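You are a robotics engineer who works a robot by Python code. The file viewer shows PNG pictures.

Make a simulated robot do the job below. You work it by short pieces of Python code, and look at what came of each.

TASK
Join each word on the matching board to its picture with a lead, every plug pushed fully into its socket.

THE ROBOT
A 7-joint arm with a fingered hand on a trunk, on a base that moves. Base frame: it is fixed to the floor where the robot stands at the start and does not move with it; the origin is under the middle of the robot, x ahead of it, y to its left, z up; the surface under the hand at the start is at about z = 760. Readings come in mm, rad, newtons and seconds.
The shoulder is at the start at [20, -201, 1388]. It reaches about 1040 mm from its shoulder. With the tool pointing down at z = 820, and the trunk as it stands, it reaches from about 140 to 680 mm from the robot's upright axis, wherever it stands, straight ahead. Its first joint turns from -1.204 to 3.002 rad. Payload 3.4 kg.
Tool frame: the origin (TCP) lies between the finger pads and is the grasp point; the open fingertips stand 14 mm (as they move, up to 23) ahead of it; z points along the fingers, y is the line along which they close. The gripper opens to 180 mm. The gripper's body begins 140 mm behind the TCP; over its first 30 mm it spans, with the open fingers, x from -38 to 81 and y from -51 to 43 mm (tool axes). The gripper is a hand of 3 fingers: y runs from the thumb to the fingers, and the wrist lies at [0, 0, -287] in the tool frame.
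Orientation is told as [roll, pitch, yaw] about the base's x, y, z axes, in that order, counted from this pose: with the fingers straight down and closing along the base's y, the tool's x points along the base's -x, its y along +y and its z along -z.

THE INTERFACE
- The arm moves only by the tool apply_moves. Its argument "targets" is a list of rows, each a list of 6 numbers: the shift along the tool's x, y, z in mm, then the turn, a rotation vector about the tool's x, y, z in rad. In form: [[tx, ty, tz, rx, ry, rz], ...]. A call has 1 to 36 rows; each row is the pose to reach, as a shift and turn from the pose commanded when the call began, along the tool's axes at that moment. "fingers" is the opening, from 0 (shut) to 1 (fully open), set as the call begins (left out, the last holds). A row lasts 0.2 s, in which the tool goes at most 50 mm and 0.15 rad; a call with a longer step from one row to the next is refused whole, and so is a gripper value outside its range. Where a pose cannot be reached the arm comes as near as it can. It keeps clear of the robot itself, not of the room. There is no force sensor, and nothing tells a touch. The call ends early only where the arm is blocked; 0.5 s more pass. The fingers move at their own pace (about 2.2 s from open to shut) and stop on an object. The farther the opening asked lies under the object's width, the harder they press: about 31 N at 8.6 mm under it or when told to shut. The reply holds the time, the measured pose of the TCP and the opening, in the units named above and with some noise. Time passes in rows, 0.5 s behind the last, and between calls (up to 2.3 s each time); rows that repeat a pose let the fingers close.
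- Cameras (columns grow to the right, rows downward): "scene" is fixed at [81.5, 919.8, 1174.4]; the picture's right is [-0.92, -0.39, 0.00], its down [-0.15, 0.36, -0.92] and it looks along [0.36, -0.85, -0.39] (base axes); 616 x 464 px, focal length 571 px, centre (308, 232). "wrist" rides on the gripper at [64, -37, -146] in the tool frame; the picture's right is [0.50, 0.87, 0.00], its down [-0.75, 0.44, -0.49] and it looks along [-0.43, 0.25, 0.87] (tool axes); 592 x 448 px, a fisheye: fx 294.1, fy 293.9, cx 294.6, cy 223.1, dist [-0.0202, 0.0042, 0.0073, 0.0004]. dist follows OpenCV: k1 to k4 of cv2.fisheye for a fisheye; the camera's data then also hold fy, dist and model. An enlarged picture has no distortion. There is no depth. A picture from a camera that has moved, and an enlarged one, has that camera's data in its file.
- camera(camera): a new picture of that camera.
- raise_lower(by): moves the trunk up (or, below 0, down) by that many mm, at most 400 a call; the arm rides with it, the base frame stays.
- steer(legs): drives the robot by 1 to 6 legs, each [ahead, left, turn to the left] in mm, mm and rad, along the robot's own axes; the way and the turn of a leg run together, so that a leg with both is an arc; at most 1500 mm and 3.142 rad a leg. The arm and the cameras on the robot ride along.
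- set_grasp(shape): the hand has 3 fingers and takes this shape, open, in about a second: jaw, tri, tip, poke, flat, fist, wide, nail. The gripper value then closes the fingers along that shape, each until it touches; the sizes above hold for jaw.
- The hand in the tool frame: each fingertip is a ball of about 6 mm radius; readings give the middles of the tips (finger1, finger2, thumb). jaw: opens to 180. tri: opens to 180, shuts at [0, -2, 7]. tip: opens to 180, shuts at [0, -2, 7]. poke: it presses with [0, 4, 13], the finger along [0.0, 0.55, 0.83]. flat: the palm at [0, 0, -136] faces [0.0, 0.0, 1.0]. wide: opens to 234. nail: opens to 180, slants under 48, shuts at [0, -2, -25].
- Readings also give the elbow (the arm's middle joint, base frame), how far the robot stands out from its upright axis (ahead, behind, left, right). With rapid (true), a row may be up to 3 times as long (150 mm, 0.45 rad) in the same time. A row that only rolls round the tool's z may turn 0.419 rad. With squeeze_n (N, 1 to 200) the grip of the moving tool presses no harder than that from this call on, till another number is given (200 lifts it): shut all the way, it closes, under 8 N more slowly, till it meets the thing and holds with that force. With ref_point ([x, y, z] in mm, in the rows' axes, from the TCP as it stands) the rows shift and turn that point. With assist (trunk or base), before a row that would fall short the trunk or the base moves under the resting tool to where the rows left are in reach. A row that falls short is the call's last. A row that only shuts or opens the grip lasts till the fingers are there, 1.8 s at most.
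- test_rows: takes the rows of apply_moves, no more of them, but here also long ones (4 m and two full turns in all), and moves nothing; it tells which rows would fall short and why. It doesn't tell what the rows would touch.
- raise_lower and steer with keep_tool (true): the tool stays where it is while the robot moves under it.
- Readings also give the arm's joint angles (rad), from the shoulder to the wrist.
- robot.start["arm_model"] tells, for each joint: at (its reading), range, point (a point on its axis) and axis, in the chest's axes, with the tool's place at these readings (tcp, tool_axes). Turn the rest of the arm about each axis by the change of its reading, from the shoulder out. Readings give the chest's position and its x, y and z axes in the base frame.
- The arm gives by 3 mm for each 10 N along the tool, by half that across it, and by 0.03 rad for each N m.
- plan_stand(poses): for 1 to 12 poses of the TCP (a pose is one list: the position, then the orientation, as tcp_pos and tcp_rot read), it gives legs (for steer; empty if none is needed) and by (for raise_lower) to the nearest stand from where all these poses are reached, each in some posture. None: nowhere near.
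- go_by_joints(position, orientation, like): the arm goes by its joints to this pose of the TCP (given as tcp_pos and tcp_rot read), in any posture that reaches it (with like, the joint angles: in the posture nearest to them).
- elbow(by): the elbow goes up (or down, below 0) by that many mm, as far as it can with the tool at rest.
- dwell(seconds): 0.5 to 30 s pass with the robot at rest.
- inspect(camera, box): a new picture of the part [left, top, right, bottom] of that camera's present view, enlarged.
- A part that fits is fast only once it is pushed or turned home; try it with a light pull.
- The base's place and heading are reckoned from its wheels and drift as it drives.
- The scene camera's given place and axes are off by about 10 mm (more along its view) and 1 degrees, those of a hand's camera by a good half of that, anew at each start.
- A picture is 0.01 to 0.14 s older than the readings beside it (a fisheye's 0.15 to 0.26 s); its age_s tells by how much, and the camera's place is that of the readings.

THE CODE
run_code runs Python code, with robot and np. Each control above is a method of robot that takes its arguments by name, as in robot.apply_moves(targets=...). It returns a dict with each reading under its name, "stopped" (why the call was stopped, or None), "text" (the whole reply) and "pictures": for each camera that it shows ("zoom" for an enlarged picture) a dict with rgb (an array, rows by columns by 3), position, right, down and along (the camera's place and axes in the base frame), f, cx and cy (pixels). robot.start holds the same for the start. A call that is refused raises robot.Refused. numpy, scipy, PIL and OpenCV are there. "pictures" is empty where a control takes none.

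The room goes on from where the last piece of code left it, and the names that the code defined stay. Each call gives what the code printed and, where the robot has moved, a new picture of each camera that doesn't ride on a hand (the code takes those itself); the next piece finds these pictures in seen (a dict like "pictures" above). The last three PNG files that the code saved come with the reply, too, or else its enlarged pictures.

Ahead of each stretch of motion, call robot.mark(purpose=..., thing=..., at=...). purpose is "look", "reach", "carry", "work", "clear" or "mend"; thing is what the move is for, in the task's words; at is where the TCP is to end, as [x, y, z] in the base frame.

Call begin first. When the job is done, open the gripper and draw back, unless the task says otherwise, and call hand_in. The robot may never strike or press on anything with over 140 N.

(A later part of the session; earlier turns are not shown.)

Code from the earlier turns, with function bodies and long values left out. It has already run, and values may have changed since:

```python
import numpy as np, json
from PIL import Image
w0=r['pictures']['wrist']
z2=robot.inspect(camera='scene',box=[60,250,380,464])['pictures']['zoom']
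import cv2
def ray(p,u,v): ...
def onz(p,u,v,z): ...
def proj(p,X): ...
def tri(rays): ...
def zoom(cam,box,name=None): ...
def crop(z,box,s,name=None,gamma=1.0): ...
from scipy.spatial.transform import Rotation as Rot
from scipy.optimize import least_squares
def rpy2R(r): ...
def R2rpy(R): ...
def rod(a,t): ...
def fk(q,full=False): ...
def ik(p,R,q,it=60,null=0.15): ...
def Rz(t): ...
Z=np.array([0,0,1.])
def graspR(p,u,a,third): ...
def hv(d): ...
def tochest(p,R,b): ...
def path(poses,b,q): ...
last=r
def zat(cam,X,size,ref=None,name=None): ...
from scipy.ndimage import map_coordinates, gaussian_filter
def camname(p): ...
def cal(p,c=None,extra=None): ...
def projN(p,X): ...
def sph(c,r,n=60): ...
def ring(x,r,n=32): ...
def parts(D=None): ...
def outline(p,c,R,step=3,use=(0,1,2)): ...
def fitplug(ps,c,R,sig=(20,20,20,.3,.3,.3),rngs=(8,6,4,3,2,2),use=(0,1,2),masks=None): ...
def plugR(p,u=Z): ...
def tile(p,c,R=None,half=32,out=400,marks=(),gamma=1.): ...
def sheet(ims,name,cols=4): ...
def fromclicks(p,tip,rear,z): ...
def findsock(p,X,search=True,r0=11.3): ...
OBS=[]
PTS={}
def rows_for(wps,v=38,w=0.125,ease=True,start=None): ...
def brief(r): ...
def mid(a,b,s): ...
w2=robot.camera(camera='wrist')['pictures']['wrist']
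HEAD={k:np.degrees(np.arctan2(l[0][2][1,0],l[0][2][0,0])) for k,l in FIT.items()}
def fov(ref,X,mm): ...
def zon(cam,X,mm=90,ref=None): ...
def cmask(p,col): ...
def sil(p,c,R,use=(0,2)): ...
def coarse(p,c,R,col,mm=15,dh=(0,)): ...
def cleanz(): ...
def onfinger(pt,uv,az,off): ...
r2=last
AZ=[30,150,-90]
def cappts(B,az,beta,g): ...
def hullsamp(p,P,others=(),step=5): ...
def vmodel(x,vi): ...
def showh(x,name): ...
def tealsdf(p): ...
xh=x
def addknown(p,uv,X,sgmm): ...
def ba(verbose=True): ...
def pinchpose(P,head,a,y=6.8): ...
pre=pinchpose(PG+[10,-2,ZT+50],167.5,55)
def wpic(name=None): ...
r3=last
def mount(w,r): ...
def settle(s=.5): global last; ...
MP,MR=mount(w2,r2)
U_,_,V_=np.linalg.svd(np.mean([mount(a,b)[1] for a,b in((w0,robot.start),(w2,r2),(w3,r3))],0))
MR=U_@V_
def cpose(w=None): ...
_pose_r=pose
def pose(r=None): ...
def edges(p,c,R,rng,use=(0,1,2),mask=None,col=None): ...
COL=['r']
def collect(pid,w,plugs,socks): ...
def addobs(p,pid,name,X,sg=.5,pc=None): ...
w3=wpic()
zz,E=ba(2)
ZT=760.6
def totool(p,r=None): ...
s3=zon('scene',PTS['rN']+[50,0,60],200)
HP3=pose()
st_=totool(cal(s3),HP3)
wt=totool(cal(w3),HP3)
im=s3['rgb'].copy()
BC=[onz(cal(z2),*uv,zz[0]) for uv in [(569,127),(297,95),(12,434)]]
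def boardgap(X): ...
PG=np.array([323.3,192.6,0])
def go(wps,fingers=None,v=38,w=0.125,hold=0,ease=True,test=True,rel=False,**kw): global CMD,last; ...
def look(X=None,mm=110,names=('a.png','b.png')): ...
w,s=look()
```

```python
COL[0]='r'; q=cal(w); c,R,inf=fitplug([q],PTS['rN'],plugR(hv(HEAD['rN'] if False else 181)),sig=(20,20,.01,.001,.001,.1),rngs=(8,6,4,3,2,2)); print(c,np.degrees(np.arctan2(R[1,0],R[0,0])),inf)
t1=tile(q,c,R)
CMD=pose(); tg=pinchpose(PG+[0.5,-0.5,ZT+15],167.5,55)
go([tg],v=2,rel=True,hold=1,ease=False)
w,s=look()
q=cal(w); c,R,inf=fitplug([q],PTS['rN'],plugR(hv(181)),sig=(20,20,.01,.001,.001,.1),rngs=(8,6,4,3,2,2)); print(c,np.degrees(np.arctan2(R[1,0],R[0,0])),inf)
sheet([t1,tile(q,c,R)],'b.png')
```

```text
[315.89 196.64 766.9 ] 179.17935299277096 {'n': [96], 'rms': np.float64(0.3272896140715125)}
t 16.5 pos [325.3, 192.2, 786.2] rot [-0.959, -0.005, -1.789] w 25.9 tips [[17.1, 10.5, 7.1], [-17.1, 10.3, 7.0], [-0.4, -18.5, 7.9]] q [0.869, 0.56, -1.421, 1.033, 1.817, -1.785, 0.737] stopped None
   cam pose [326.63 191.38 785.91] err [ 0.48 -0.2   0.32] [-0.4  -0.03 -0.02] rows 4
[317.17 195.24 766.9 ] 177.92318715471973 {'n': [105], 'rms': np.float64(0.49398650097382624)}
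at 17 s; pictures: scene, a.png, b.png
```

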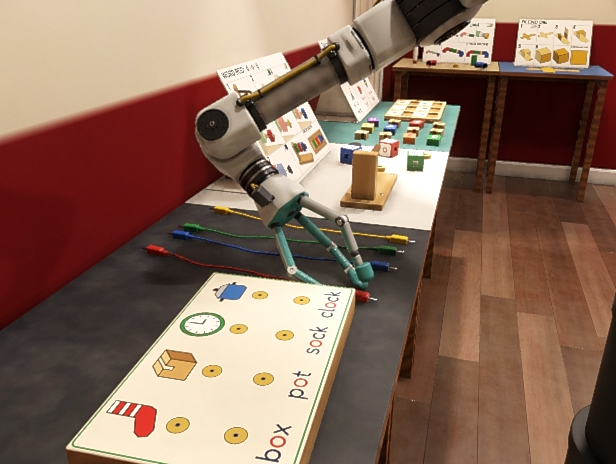

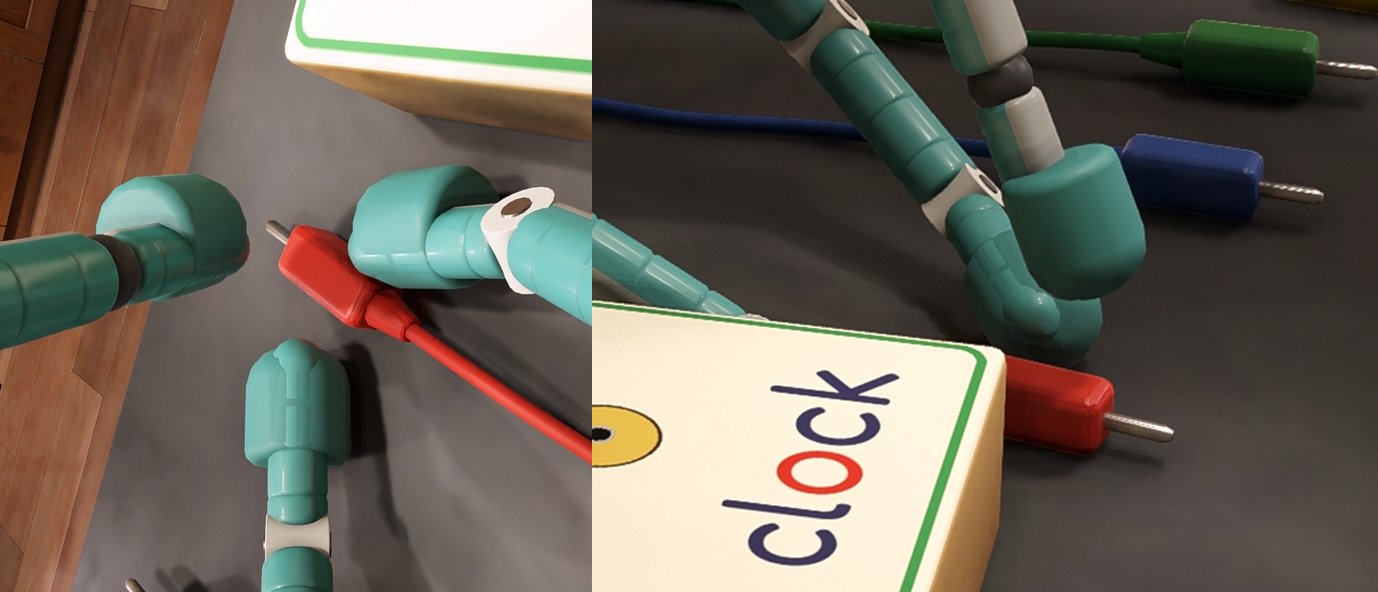

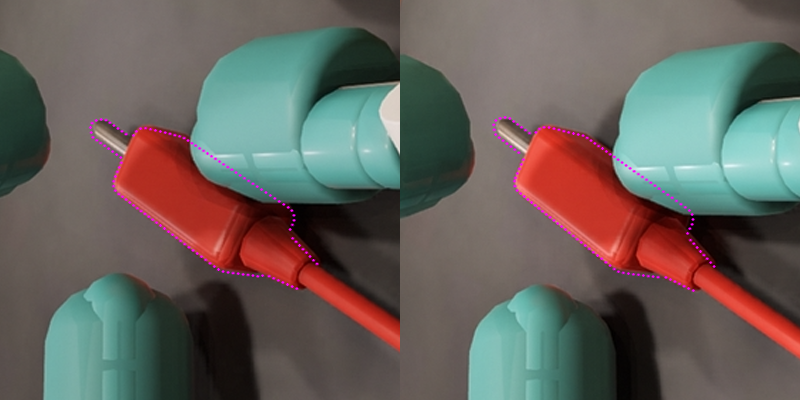

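```python
wA,sA=w,s
go([(CMD[0]+[0,0,-3],CMD[1])],v=2,rel=True,hold=1,ease=False)
w,s=look()
q=cal(w); c,R,inf=fitplug([q],PTS['rN'],plugR(hv(179)),sig=(20,20,.01,.001,.001,.1),rngs=(8,6,4,3,2,2)); print(c,np.degrees(np.arctan2(R[1,0],R[0,0])),inf)
X=pose()[0]; sheet([tile(cal(sA),X+[0,-10,-15],None,25,600,gamma=.6),tile(cal(s),X+[0,-10,-15],None,25,600,gamma=.6)],'b.png')
```

```text
t 17.7 pos [326.7, 192.9, 782.1] rot [-0.958, -0.007, -1.788] w 25.9 tips [[17.1, 10.5, 7.1], [-17.1, 10.3, 7.0], [-0.4, -18.5, 7.9]] q [0.866, 0.553, -1.421, 1.021, 1.813, -1.784, 0.73] stopped None
   cam pose [325.81 193.14 783.6 ] err [-0.34  1.56  1.02] [-0.36  0.03 -0.02] rows 3
[315.68 197.18 766.9 ] 177.3363073661799 {'n': [114], 'rms': np.float64(0.5905662485616879)}
at 18 s; pictures: scene, a.png, b.png
```

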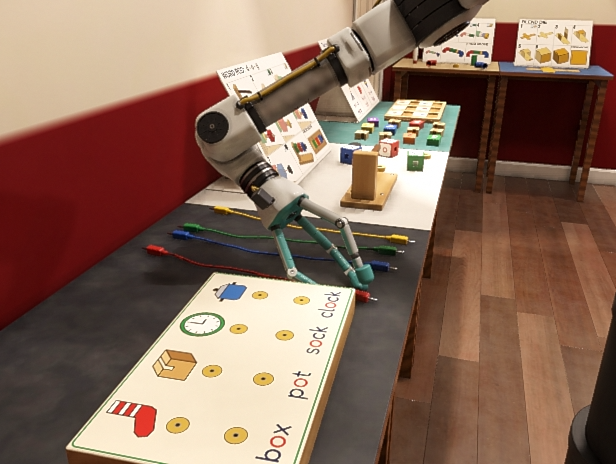

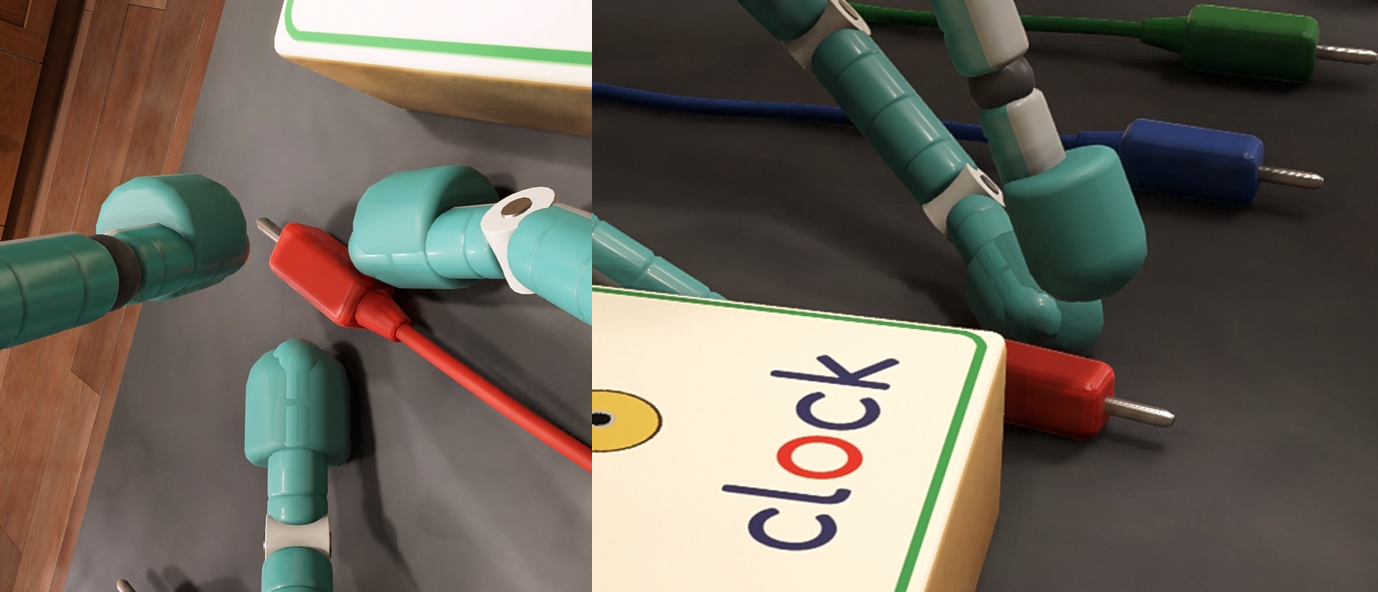

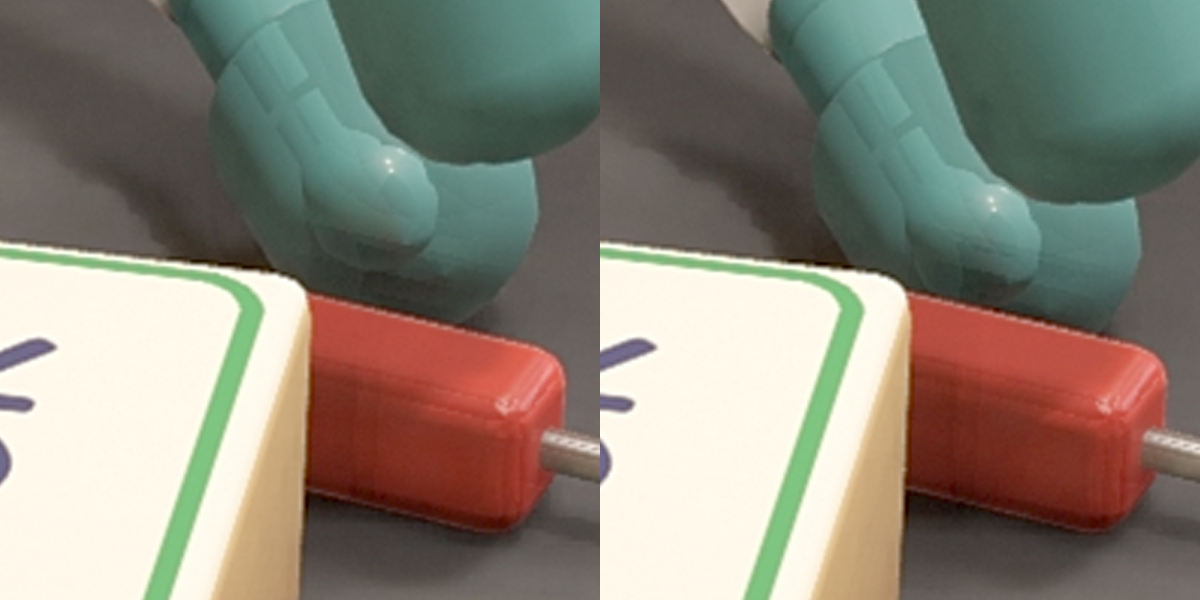

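```python
go([(CMD[0]+[0,0,-4.5],CMD[1])],fingers=0.10,v=2,rel=True,hold=1,ease=False)
w,s=look()
q=cal(w); c,R,inf=fitplug([q],PTS['rN'],plugR(hv(175)),sig=(20,20,.01,.001,.001,.1),rngs=(12,8,6,4,3,2,2)); print(c,np.degrees(np.arctan2(R[1,0],R[0,0])),inf)
X=pose()[0]; sheet([tile(q,c,R,32,600),tile(cal(s),X+[0,-10,-15],None,25,600,gamma=.6)],'b.png')
```

```text
t 19.0 pos [326.4, 191.9, 777.5] rot [-0.958, -0.006, -1.788] w 17.2 tips [[14.0, 8.3, 6.1], [-12.6, 7.7, 8.4], [-0.7, -15.1, 7.1]] q [0.862, 0.538, -1.421, 0.99, 1.806, -1.782, 0.712] stopped None
   cam pose [327.11 191.28 779.89] err [ 0.96 -0.3   1.8 ] [-0.41 -0.05 -0.09] rows 4
[313.36 192.3  766.9 ] 172.41283669141475 {'n': [87], 'rms': np.float64(0.5134104191440876)}
at 19 s; pictures: scene, a.png, b.png
```

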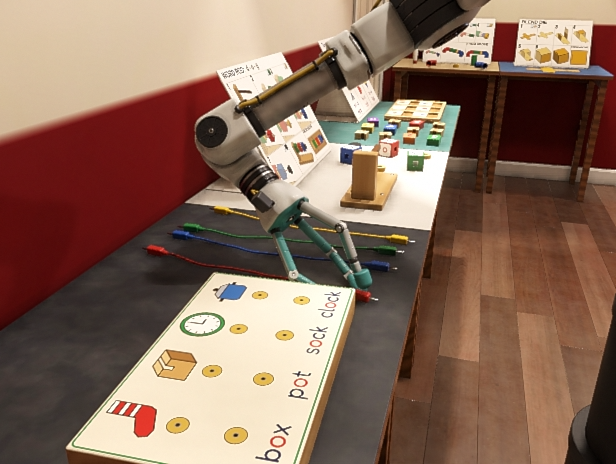

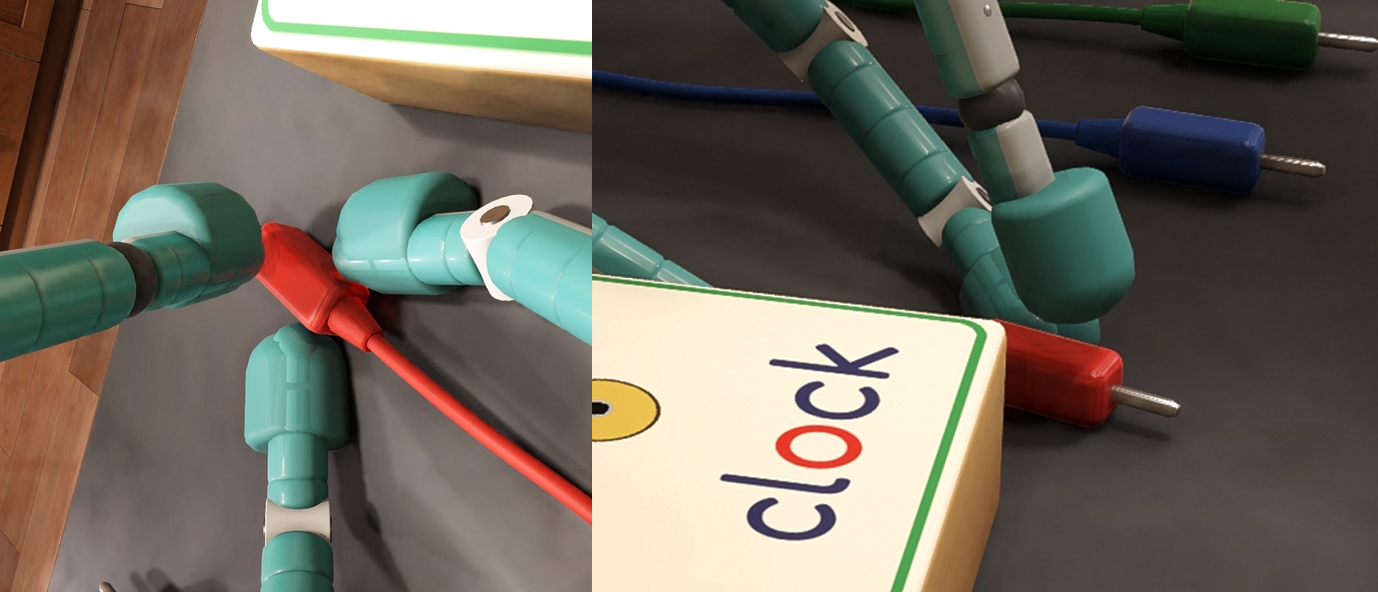

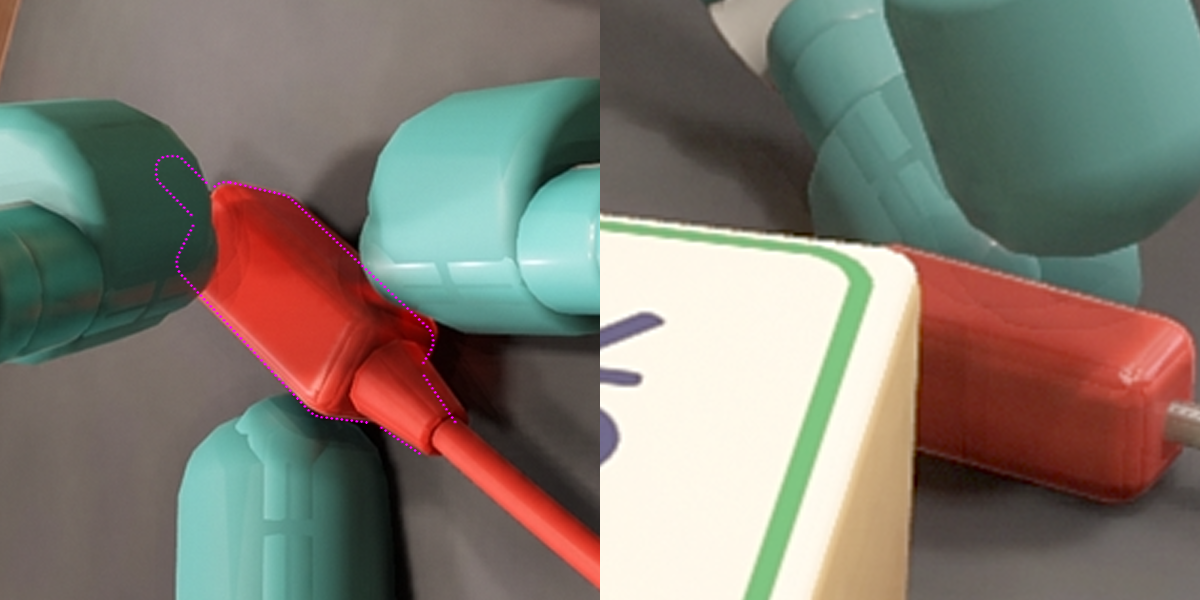

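```python
def wtool(p): return totool(cal(p),cpose(p))
def relplug(ct,Rt):
    pin=Rt.T@(np.array([0,6.8,7.5])-ct); return dict(pinch_in_plug=pin.round(1).tolist(),p_tool=Rt[:,0].round(3).tolist(),a=round(float(np.degrees(np.arctan2(Rt[2,0],-Rt[1,0]))),1))
P_,R_=cpose(w); ct,Rt=R_.T@(c-P_),R_.T@R; print(relplug(ct,Rt))
robot.mark(purpose='reach',thing='red lead, first plug',at=[326,192,778])
last=robot.apply_moves(targets=[[0,0,0,0,0,0]]*2,fingers=0.0); brief(last)
w,s=look()
q=wtool(w); ct,Rt,inf=fitplug([q],ct,Rt,sig=(5,5,2,.1,.1,.1),rngs=(10,8,6,4,3,2,2)); print(relplug(ct,Rt),inf)
X=pose()[0]; sheet([tile(q,ct,Rt,32,600),tile(cal(s),X+[0,-10,-15],None,25,600,gamma=.6)],'b.png')
```

```text
{'pinch_in_plug': [-11.6, -0.9, 3.1], 'p_tool': [-0.087, -0.573, 0.815], 'a': 54.9}
t 20.8 pos [328.1, 193.2, 785.5] rot [-0.958, -0.006, -1.787] w 0.5 tips [[-8.1, -18.0, -4.8], [3.7, -8.4, 0.5], [0.6, 11.6, -3.4]] q [0.871, 0.541, -1.417, 0.993, 1.81, -1.794, 0.714] stopped None
{'pinch_in_plug': [-11.0, 0.8, 3.9], 'p_tool': [-0.105, -0.579, 0.808], 'a': 54.4} {'n': [3], 'rms': np.float64(0.7614346349163439)}
at 21 s; pictures: scene, a.png, b.png
```

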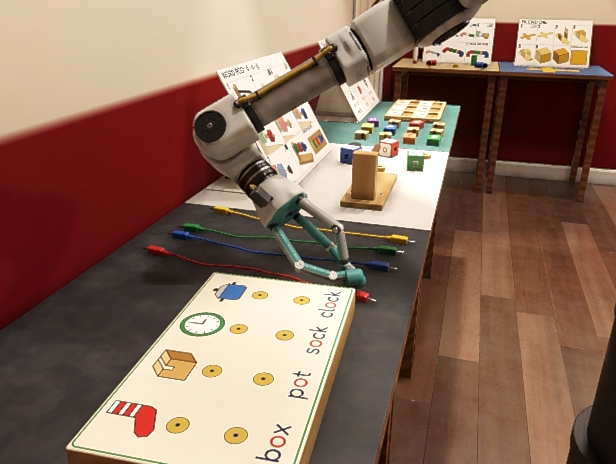

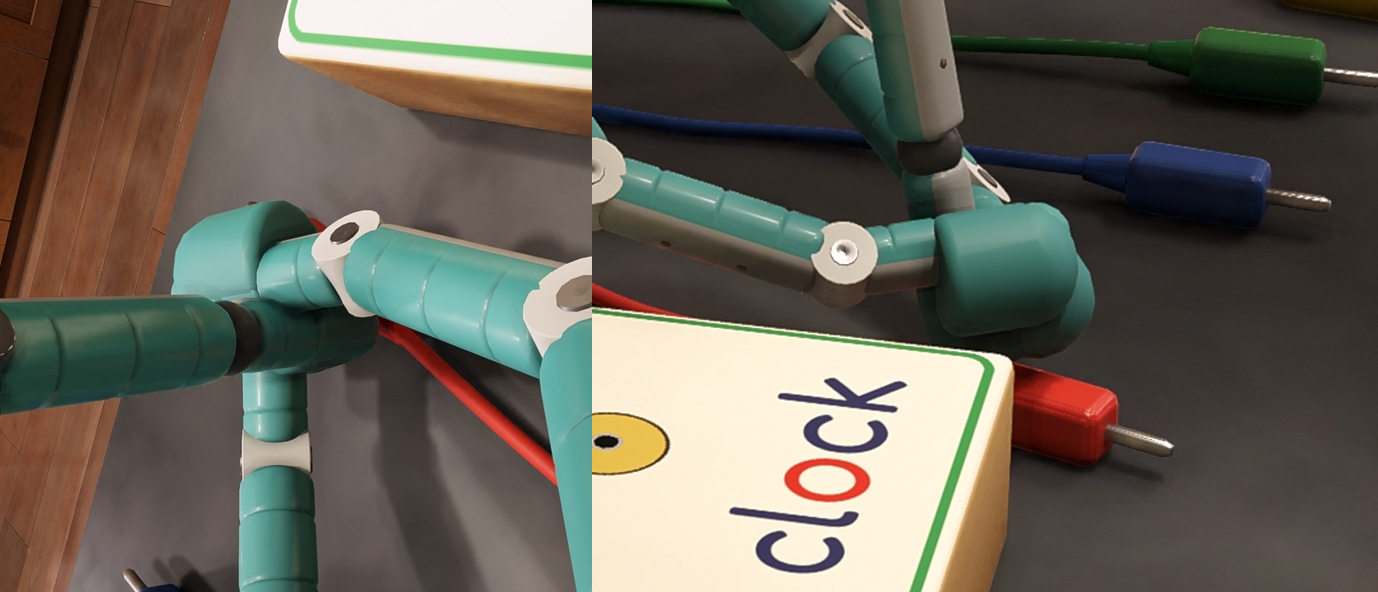

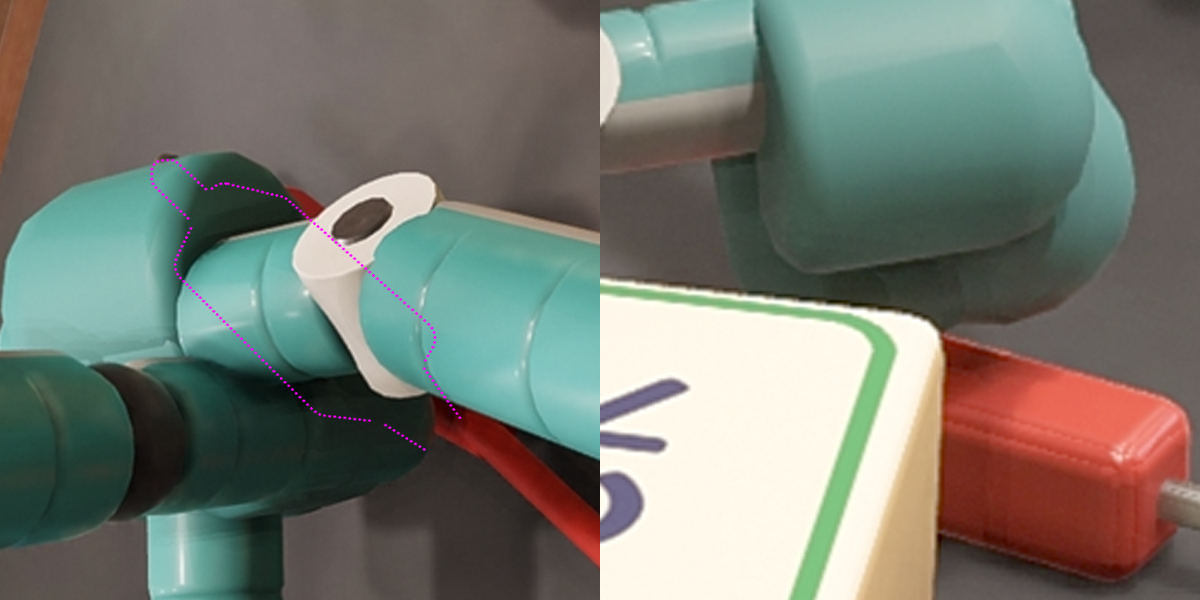

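```python
robot.mark(purpose='mend',thing='red lead, first plug',at=[326,192,793])
go([(CMD[0]+[0,0,15],CMD[1])],fingers=0.14,v=8,rel=True,hold=1,ease=False)
w,s=look()
q=cal(w); c,R,inf=fitplug([q],np.array([314,193,766.9]),plugR(hv(172)),sig=(20,20,.01,.001,.001,.1),rngs=(14,10,8,6,4,3,2,2)); print(c,np.degrees(np.arctan2(R[1,0],R[0,0])),inf)
qs=cal(s); c2,R2,inf=fitplug([qs],c,R,sig=(20,20,.01,.001,.001,.1),rngs=(10,8,6,4,3,2,2),masks=[lambda uv,X:X[:,0]>2]); print(c2,np.degrees(np.arctan2(R2[1,0],R2[0,0])),inf)
sheet([tile(q,c,R,32,600),tile(qs,c2,R2,32,600,gamma=.6)],'b.png')
```

```text
t 22.1 pos [325.5, 191.6, 793.3] rot [-0.957, -0.008, -1.789] w 24.1 tips [[15.7, 10.5, 7.2], [-16.5, 10.1, 7.2], [0.4, -18.7, 8.2]] q [0.871, 0.581, -1.41, 1.077, 1.82, -1.791, 0.761] stopped None
   cam pose [324.81 190.77 793.87] err [-1.34 -0.8   0.79] [-0.43 -0.12 -0.  ] rows 3
[310.1  196.21 766.9 ] 173.88784695044038 {'n': [96], 'rms': np.float64(0.48564791635082477)}
[310.48 195.17 766.9 ] 170.84903451000628 {'n': [77], 'rms': np.float64(0.5542838513092646)}
at 22 s; pictures: scene, a.png, b.png
```

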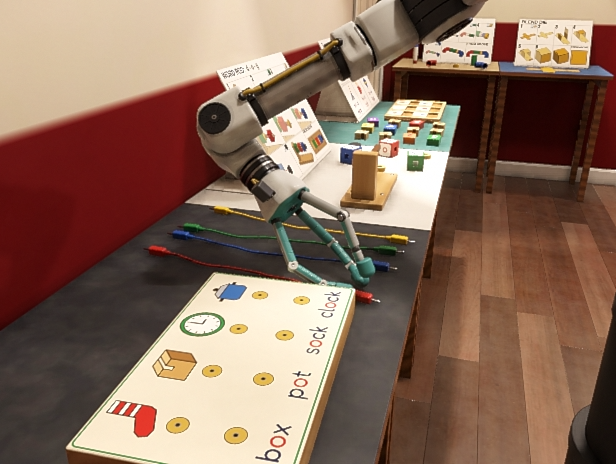

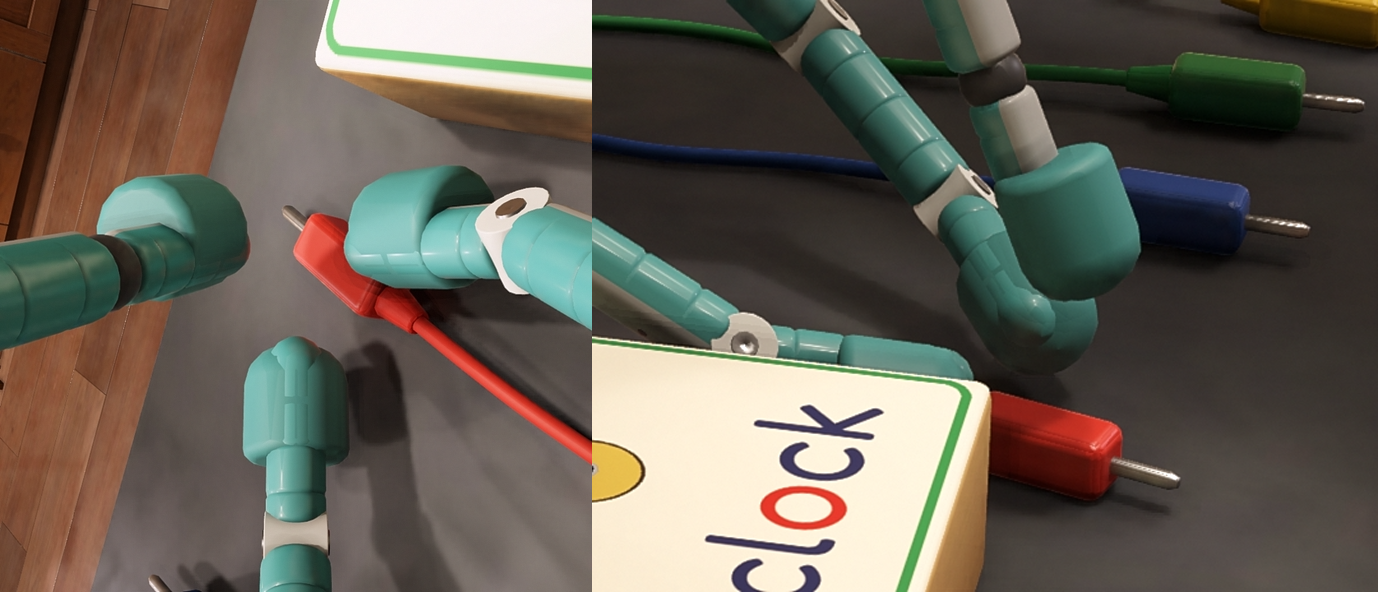

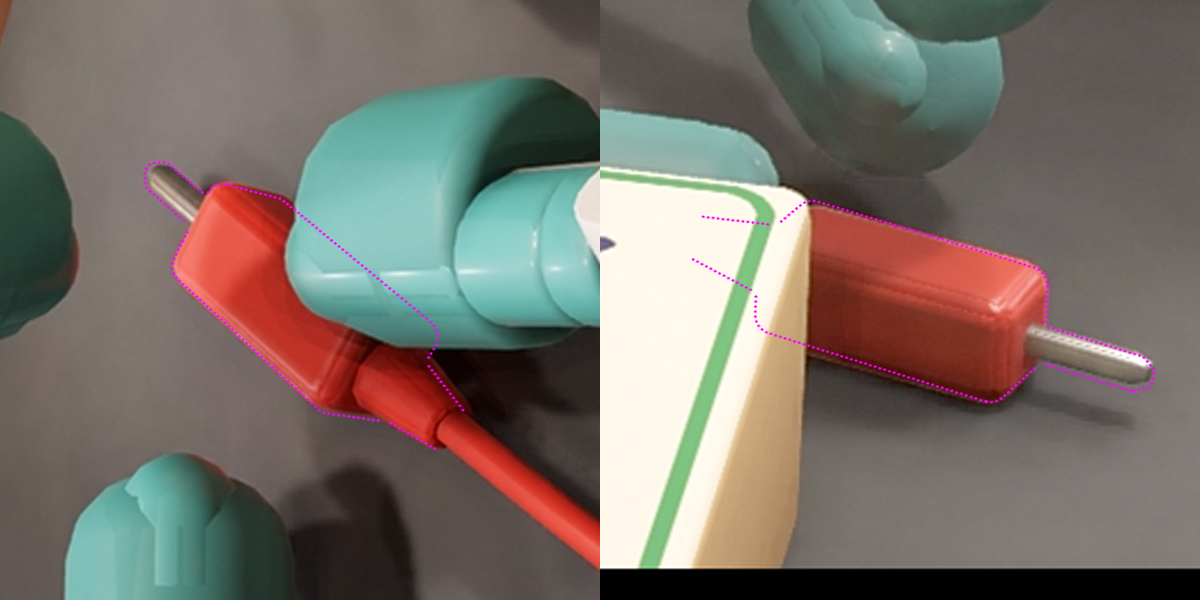

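```python
CMD=(CMD[0]+[-.1,.3,.45],Rot.from_rotvec(np.radians([-.4,-.05,0])).as_matrix()@CMD[1])
def pinchpose(P,head,a,y=7.2):
    R=graspR(hv(head),Z,a,'T'); return np.array(P,float)-R@np.array([0,y,7.3]),R
cP=np.array([310.4,195.4,0]); PG=cP-6.5*hv(171.5)
tg=pinchpose(PG+[0,0,ZT+7.0],171,55)
robot.mark(purpose='mend',thing='red lead, first plug',at=tg[0].round().tolist())
go([(tg[0]+[0,0,11],tg[1]),tg],fingers=0.11,v=5,rel=True,hold=1,ease=False)
w,s=look()
q=cal(w); c,R,inf=fitplug([q],cP+[0,0,766.9],plugR(hv(172)),sig=(20,20,.01,.001,.001,.1),rngs=(10,8,6,4,3,2,2)); print(c,np.degrees(np.arctan2(R[1,0],R[0,0])),inf)
P_,R_=cpose(w); ct,Rt=R_.T@(c-P_),R_.T@R; print(relplug(ct,Rt))
qs=cal(s); c2,R2,inf=fitplug([qs],c,R,sig=(20,20,.01,.001,.001,.1),rngs=(10,8,6,4,3,2,2),masks=[lambda uv,X:X[:,0]>-8]); print(c2,np.degrees(np.arctan2(R2[1,0],R2[0,0])),inf)
sheet([tile(q,c,R,32,600),tile(qs,c2,R2,32,600,gamma=.6)],'b.png')
```

```text
t 23.6 pos [317.5, 193.8, 777.9] rot [-0.959, 0.004, -1.731] w 18.9 tips [[13.9, 8.4, 7.0], [-13.2, 8.3, 7.6], [-0.1, -16.0, 6.9]] q [0.855, 0.543, -1.428, 1.04, 1.782, -1.789, 0.703] stopped None
   cam pose [318.62 193.69 777.11] err [-0.03 -0.46 -0.57] [ 0.17 -0.17 -0.04] rows 6
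[312.87 195.78 766.9 ] 177.21075780147288 {'n': [122], 'rms': np.float64(0.5049202534313889)}
{'pinch_in_plug': [-3.6, 1.5, 0.3], 'p_tool': [-0.109, -0.573, 0.813], 'a': 54.8}
[310.59 193.81 766.9 ] 174.92253054773462 {'n': [101], 'rms': np.float64(0.497754372051275)}
at 24 s; pictures: scene, a.png, b.png
```

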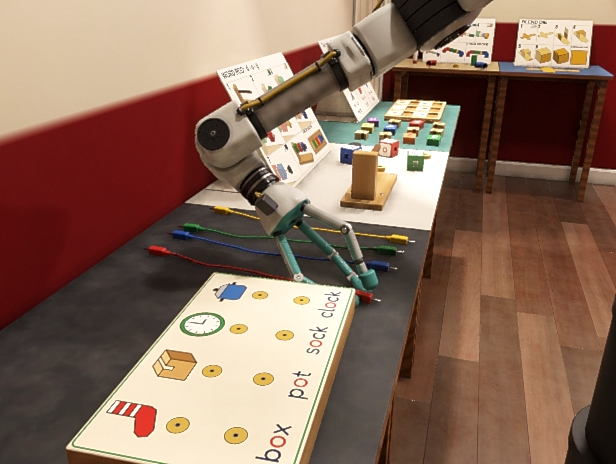

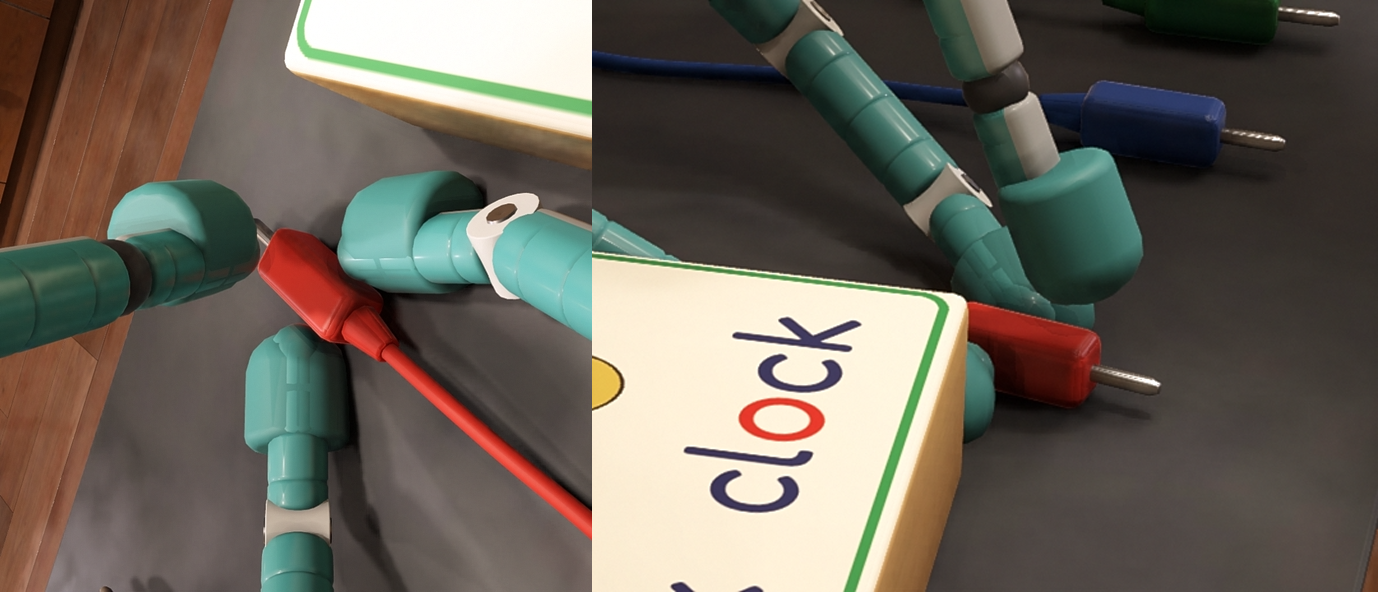

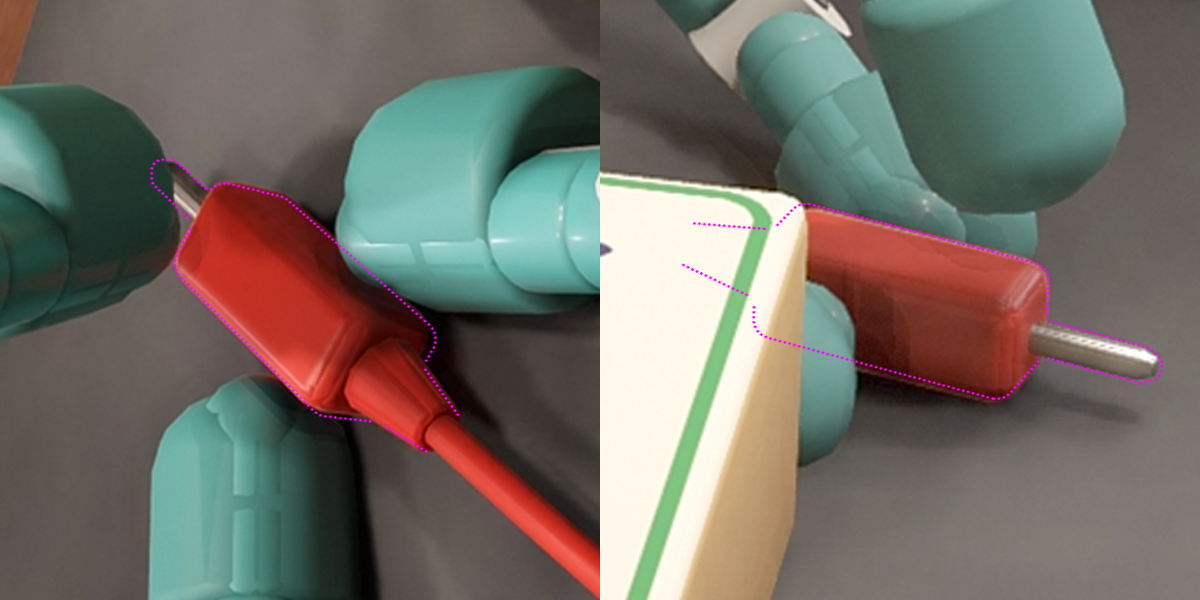

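```python
def grip(f,n=1,**kw):
    global last
    last=robot.apply_moves(targets=[[0,0,0,0,0,0]]*n,fingers=float(f),**kw); brief(last); return last
grip(0.05)
w,s=look()
q=wtool(w); ct,Rt,inf=fitplug([q],ct,Rt,sig=(5,5,2,.1,.1,.1),rngs=(10,8,6,4,3,2,2)); print(relplug(ct,Rt),inf)
X=pose()[0]; sheet([tile(q,ct,Rt,32,600),tile(cal(s),X+[0,0,-10],None,32,600,gamma=.6)],'b.png')
```

```text
t 24.8 pos [316.6, 193.8, 776.8] rot [-0.959, 0.004, -1.729] w 12.6 tips [[9.8, 1.9, 6.0], [-10.2, 2.3, 6.2], [0.1, -1.8, 2.1]] q [0.853, 0.543, -1.428, 1.04, 1.78, -1.787, 0.703] stopped None
{'pinch_in_plug': [-3.2, 0.7, -0.9], 'p_tool': [-0.059, -0.547, 0.835], 'a': 56.8} {'n': [60], 'rms': np.float64(0.505601946331854)}
at 25 s; pictures: scene, a.png, b.png
```

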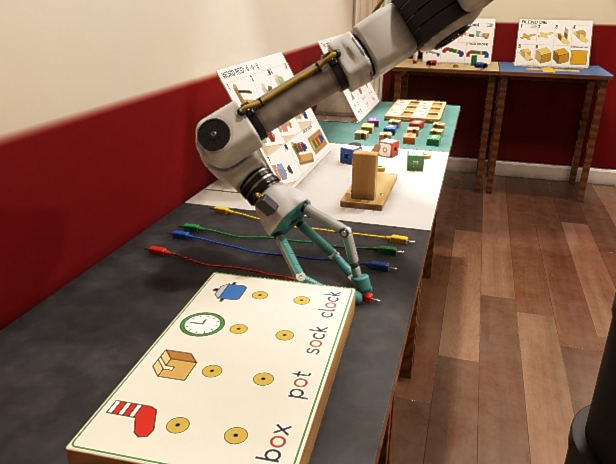

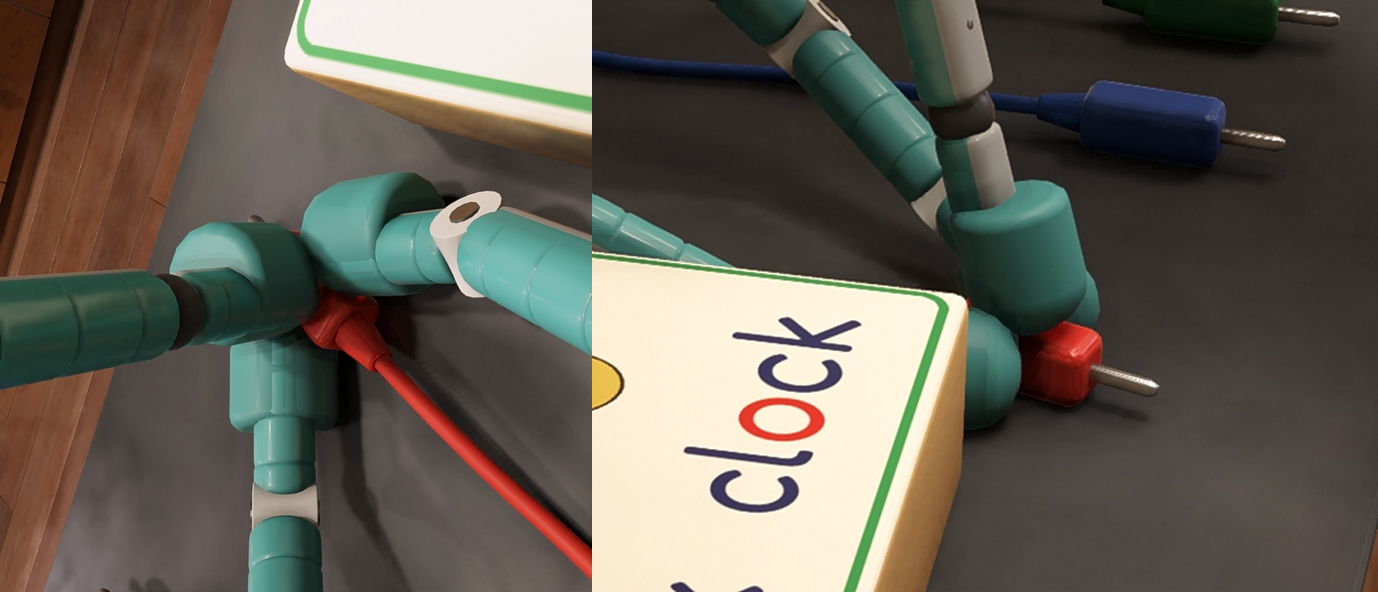

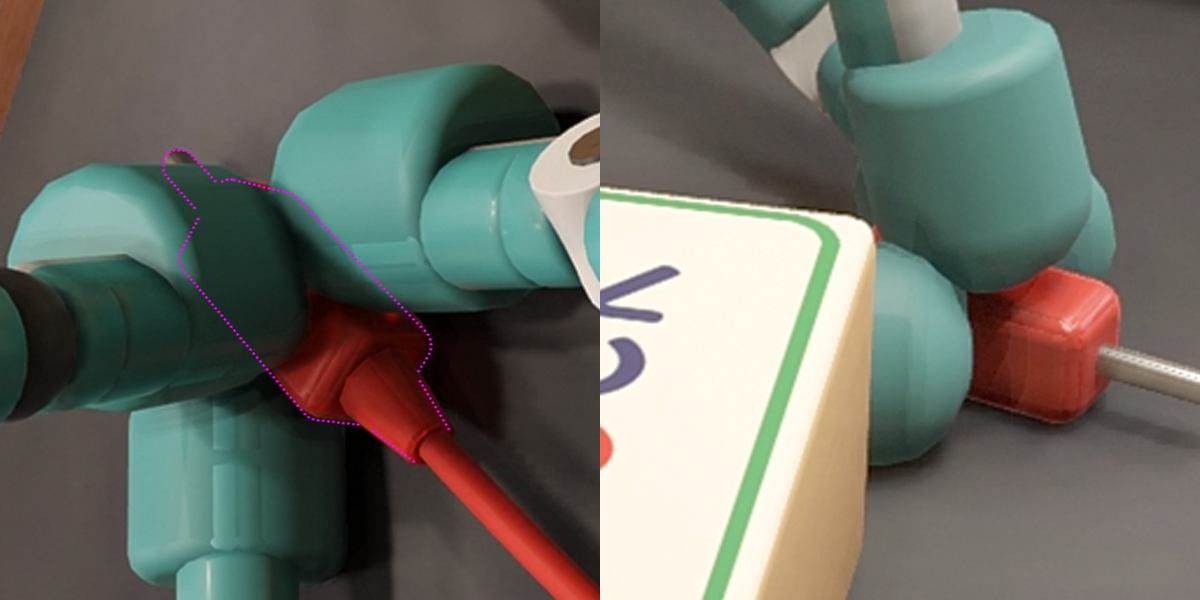

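```python
robot.mark(purpose='carry',thing='red lead, first plug',at=(CMD[0]+[0,0,16]).round().tolist())
ct0,Rt0=ct,Rt
go([(CMD[0]+[0,0,16],CMD[1])],v=6,rel=True,hold=1,ease=False)
w,s=look()
q=wtool(w); ct,Rt,inf=fitplug([q],ct,Rt,sig=(5,5,2,.1,.1,.1),rngs=(10,8,6,4,3,2,2)); print(relplug(ct,Rt),inf)
X=pose()[0]; sheet([tile(q,ct,Rt,32,600),tile(cal(s),X+[0,0,-10],None,32,600,gamma=.6)],'b.png')
```

```text
t 26.2 pos [318.7, 194.2, 794.6] rot [-0.955, 0.002, -1.727] w 13.7 tips [[9.9, 3.9, 6.1], [-10.7, 3.8, 5.8], [0.2, -5.8, 5.2]] q [0.88, 0.576, -1.443, 1.107, 1.813, -1.791, 0.742] stopped None
   cam pose [319.67 193.39 795.7 ] err [ 1.02 -0.75  2.02] [ 0.17 -0.18  0.01] rows 4
{'pinch_in_plug': [-2.5, 0.3, -0.2], 'p_tool': [-0.012, -0.48, 0.877], 'a': 61.3} {'n': [61], 'rms': np.float64(0.3962827766838759)}
at 26 s; pictures: scene, a.png, b.png
```

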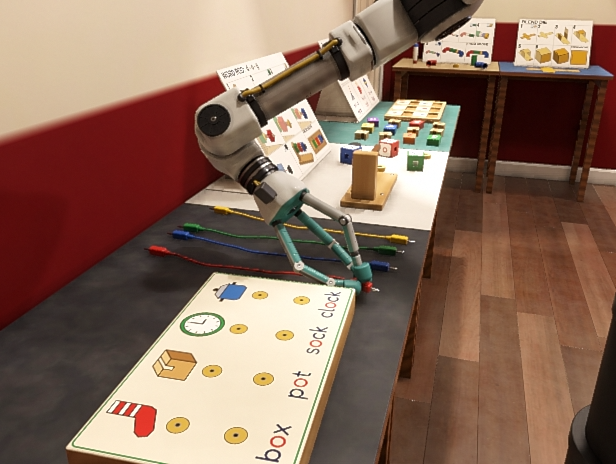

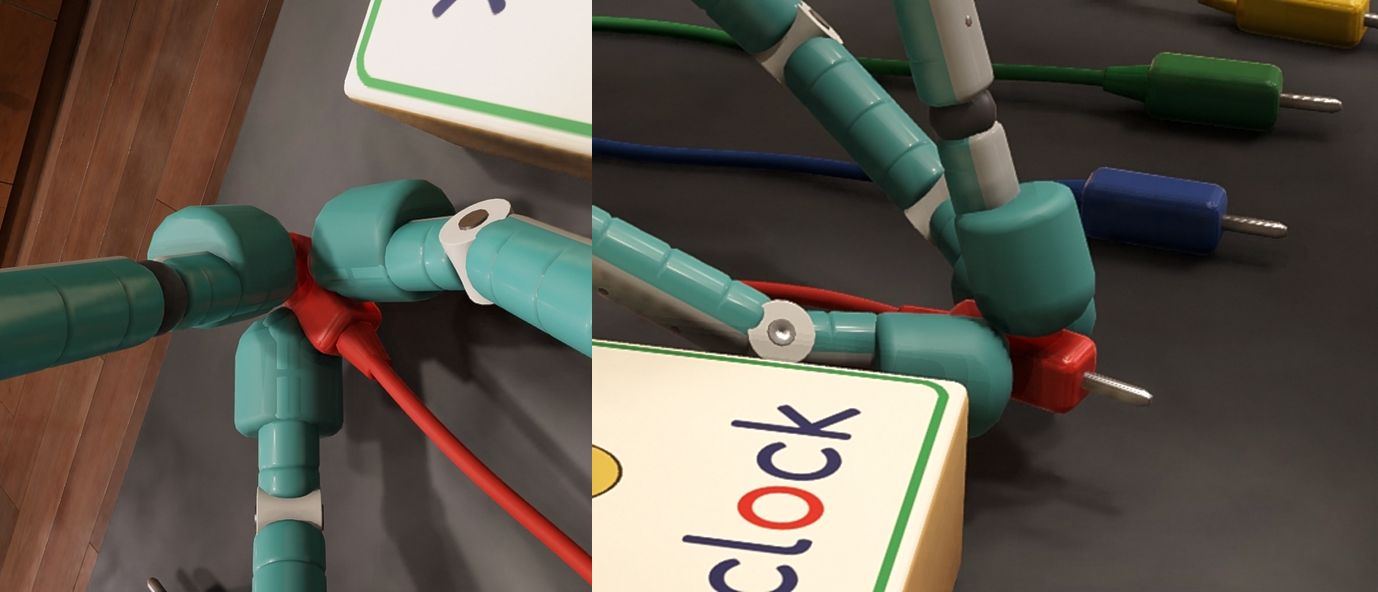

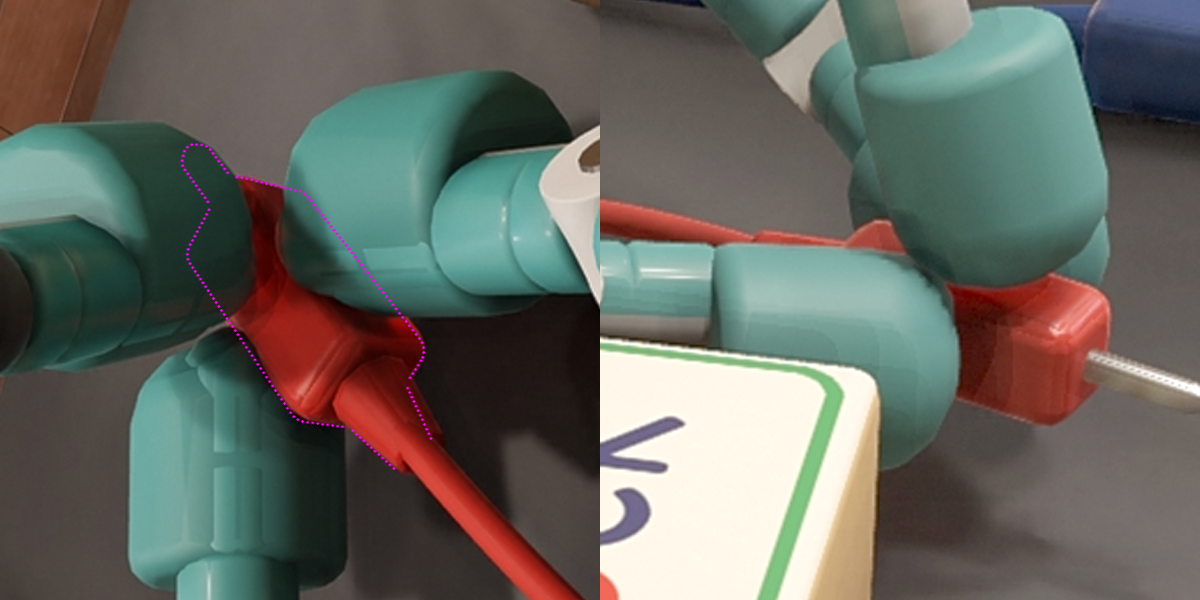

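```python
def shifted(q,d):
    q=dict(q); q['position']=q['position']+d; return q
def fithand(w,s,ct,Rt,HP=None,sh=.9,rngs=(10,8,6,4,3,2,2),smask=None,sig=(6,6,6,.15,.15,.15)):
    """plug pose in tool frame from wrist + scene zooms; HP = hand pose, known to sh mm"""
    HP=HP or cpose(w); qw=wtool(w); qs=totool(cal(s),HP); x=np.zeros(9); sg=np.r_[sig,sh,sh,sh]
    for q in(qw,qs):
        q['_sm']=gaussian_filter(np.sqrt(q['rgb'].astype(float)/255)*255,(0.8,0.8,0)); q['_teal']=tealsdf(q)
    f=lambda x:(ct+x[:3],Rt@Rot.from_rotvec(x[3:6]).as_matrix())
    for rng in rngs:
        ob=[edges(qw,*f(x),rng),edges(shifted(qs,x[6:]),*f(x),rng,mask=smask)]
        def res(x):
            c,R=f(x); e=np.concatenate([((projN(p,c+X@R.T)[0]-E_)*N).sum(1) for p,(X,N,E_) in zip((qw,shifted(qs,x[6:])),ob) if len(X)])
            k=rng/4; return np.r_[np.sign(e)*k*np.sqrt(np.log1p((e/k)**2))/1.5,x/sg]
        so=least_squares(res,x,x_scale=[1,1,1,.03,.03,.03,1,1,1]); x=so.x
    c,R=f(x); print('fit',relplug(c,R),'tip',c+TIP*R[:,0],'n',[len(o[0]) for o in ob],'med',round(float(np.median(np.abs(so.fun[:-9]))*1.5),2),'shift',x[6:])
    return c,R,[tile(qw,c,R,34,600),tile(shifted(qs,x[6:]),c,R,34,600,gamma=.7)],x[6:]
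TIP=29.5
ct,Rt,ims,_=fithand(w,s,ct,Rt,smask=lambda uv,X:(X[:,0]>0)|(X[:,2]>0)); sheet(ims,'a.png')
def inspose(tipW,uaz,ct,Rt):
    R=plugR(-Z,hv(uaz))@Rt.T; return np.array(tipW)-R@(ct+TIP*Rt[:,0]),R
hov=inspose(PTS['p_box']+[0,0,14],182,ct,Rt); print(hov[0])
a0=(CMD[0]+[8,0,50],mid(CMD,hov,.12)[1]); a1=(np.array([400,330,885.]),mid(CMD,hov,.55)[1]); a2=(np.array([425,465,880.]),mid(CMD,hov,.93)[1])
print(robot.test_rows(targets=rows_for([a0,a1,a2,hov],30,.11,True,CMD))['text'])
```

```text
fit {'pinch_in_plug': [-4.2, -0.8, 1.3], 'p_tool': [0.007, -0.533, 0.846], 'a': 57.8} tip [ -0.59 -10.04  36.74] n [57, 77] med 0.34 shift [ 0.42  0.56 -0.12]
[377.15 475.36 850.81]
every row is in reach
fingertips at the last pose, as now bent (base frame): [[381.0, 486.0, 847.0], [381.0, 466.0, 847.0], [375.0, 476.0, 845.0]]
at 26 s; pictures: scene, a.png
```

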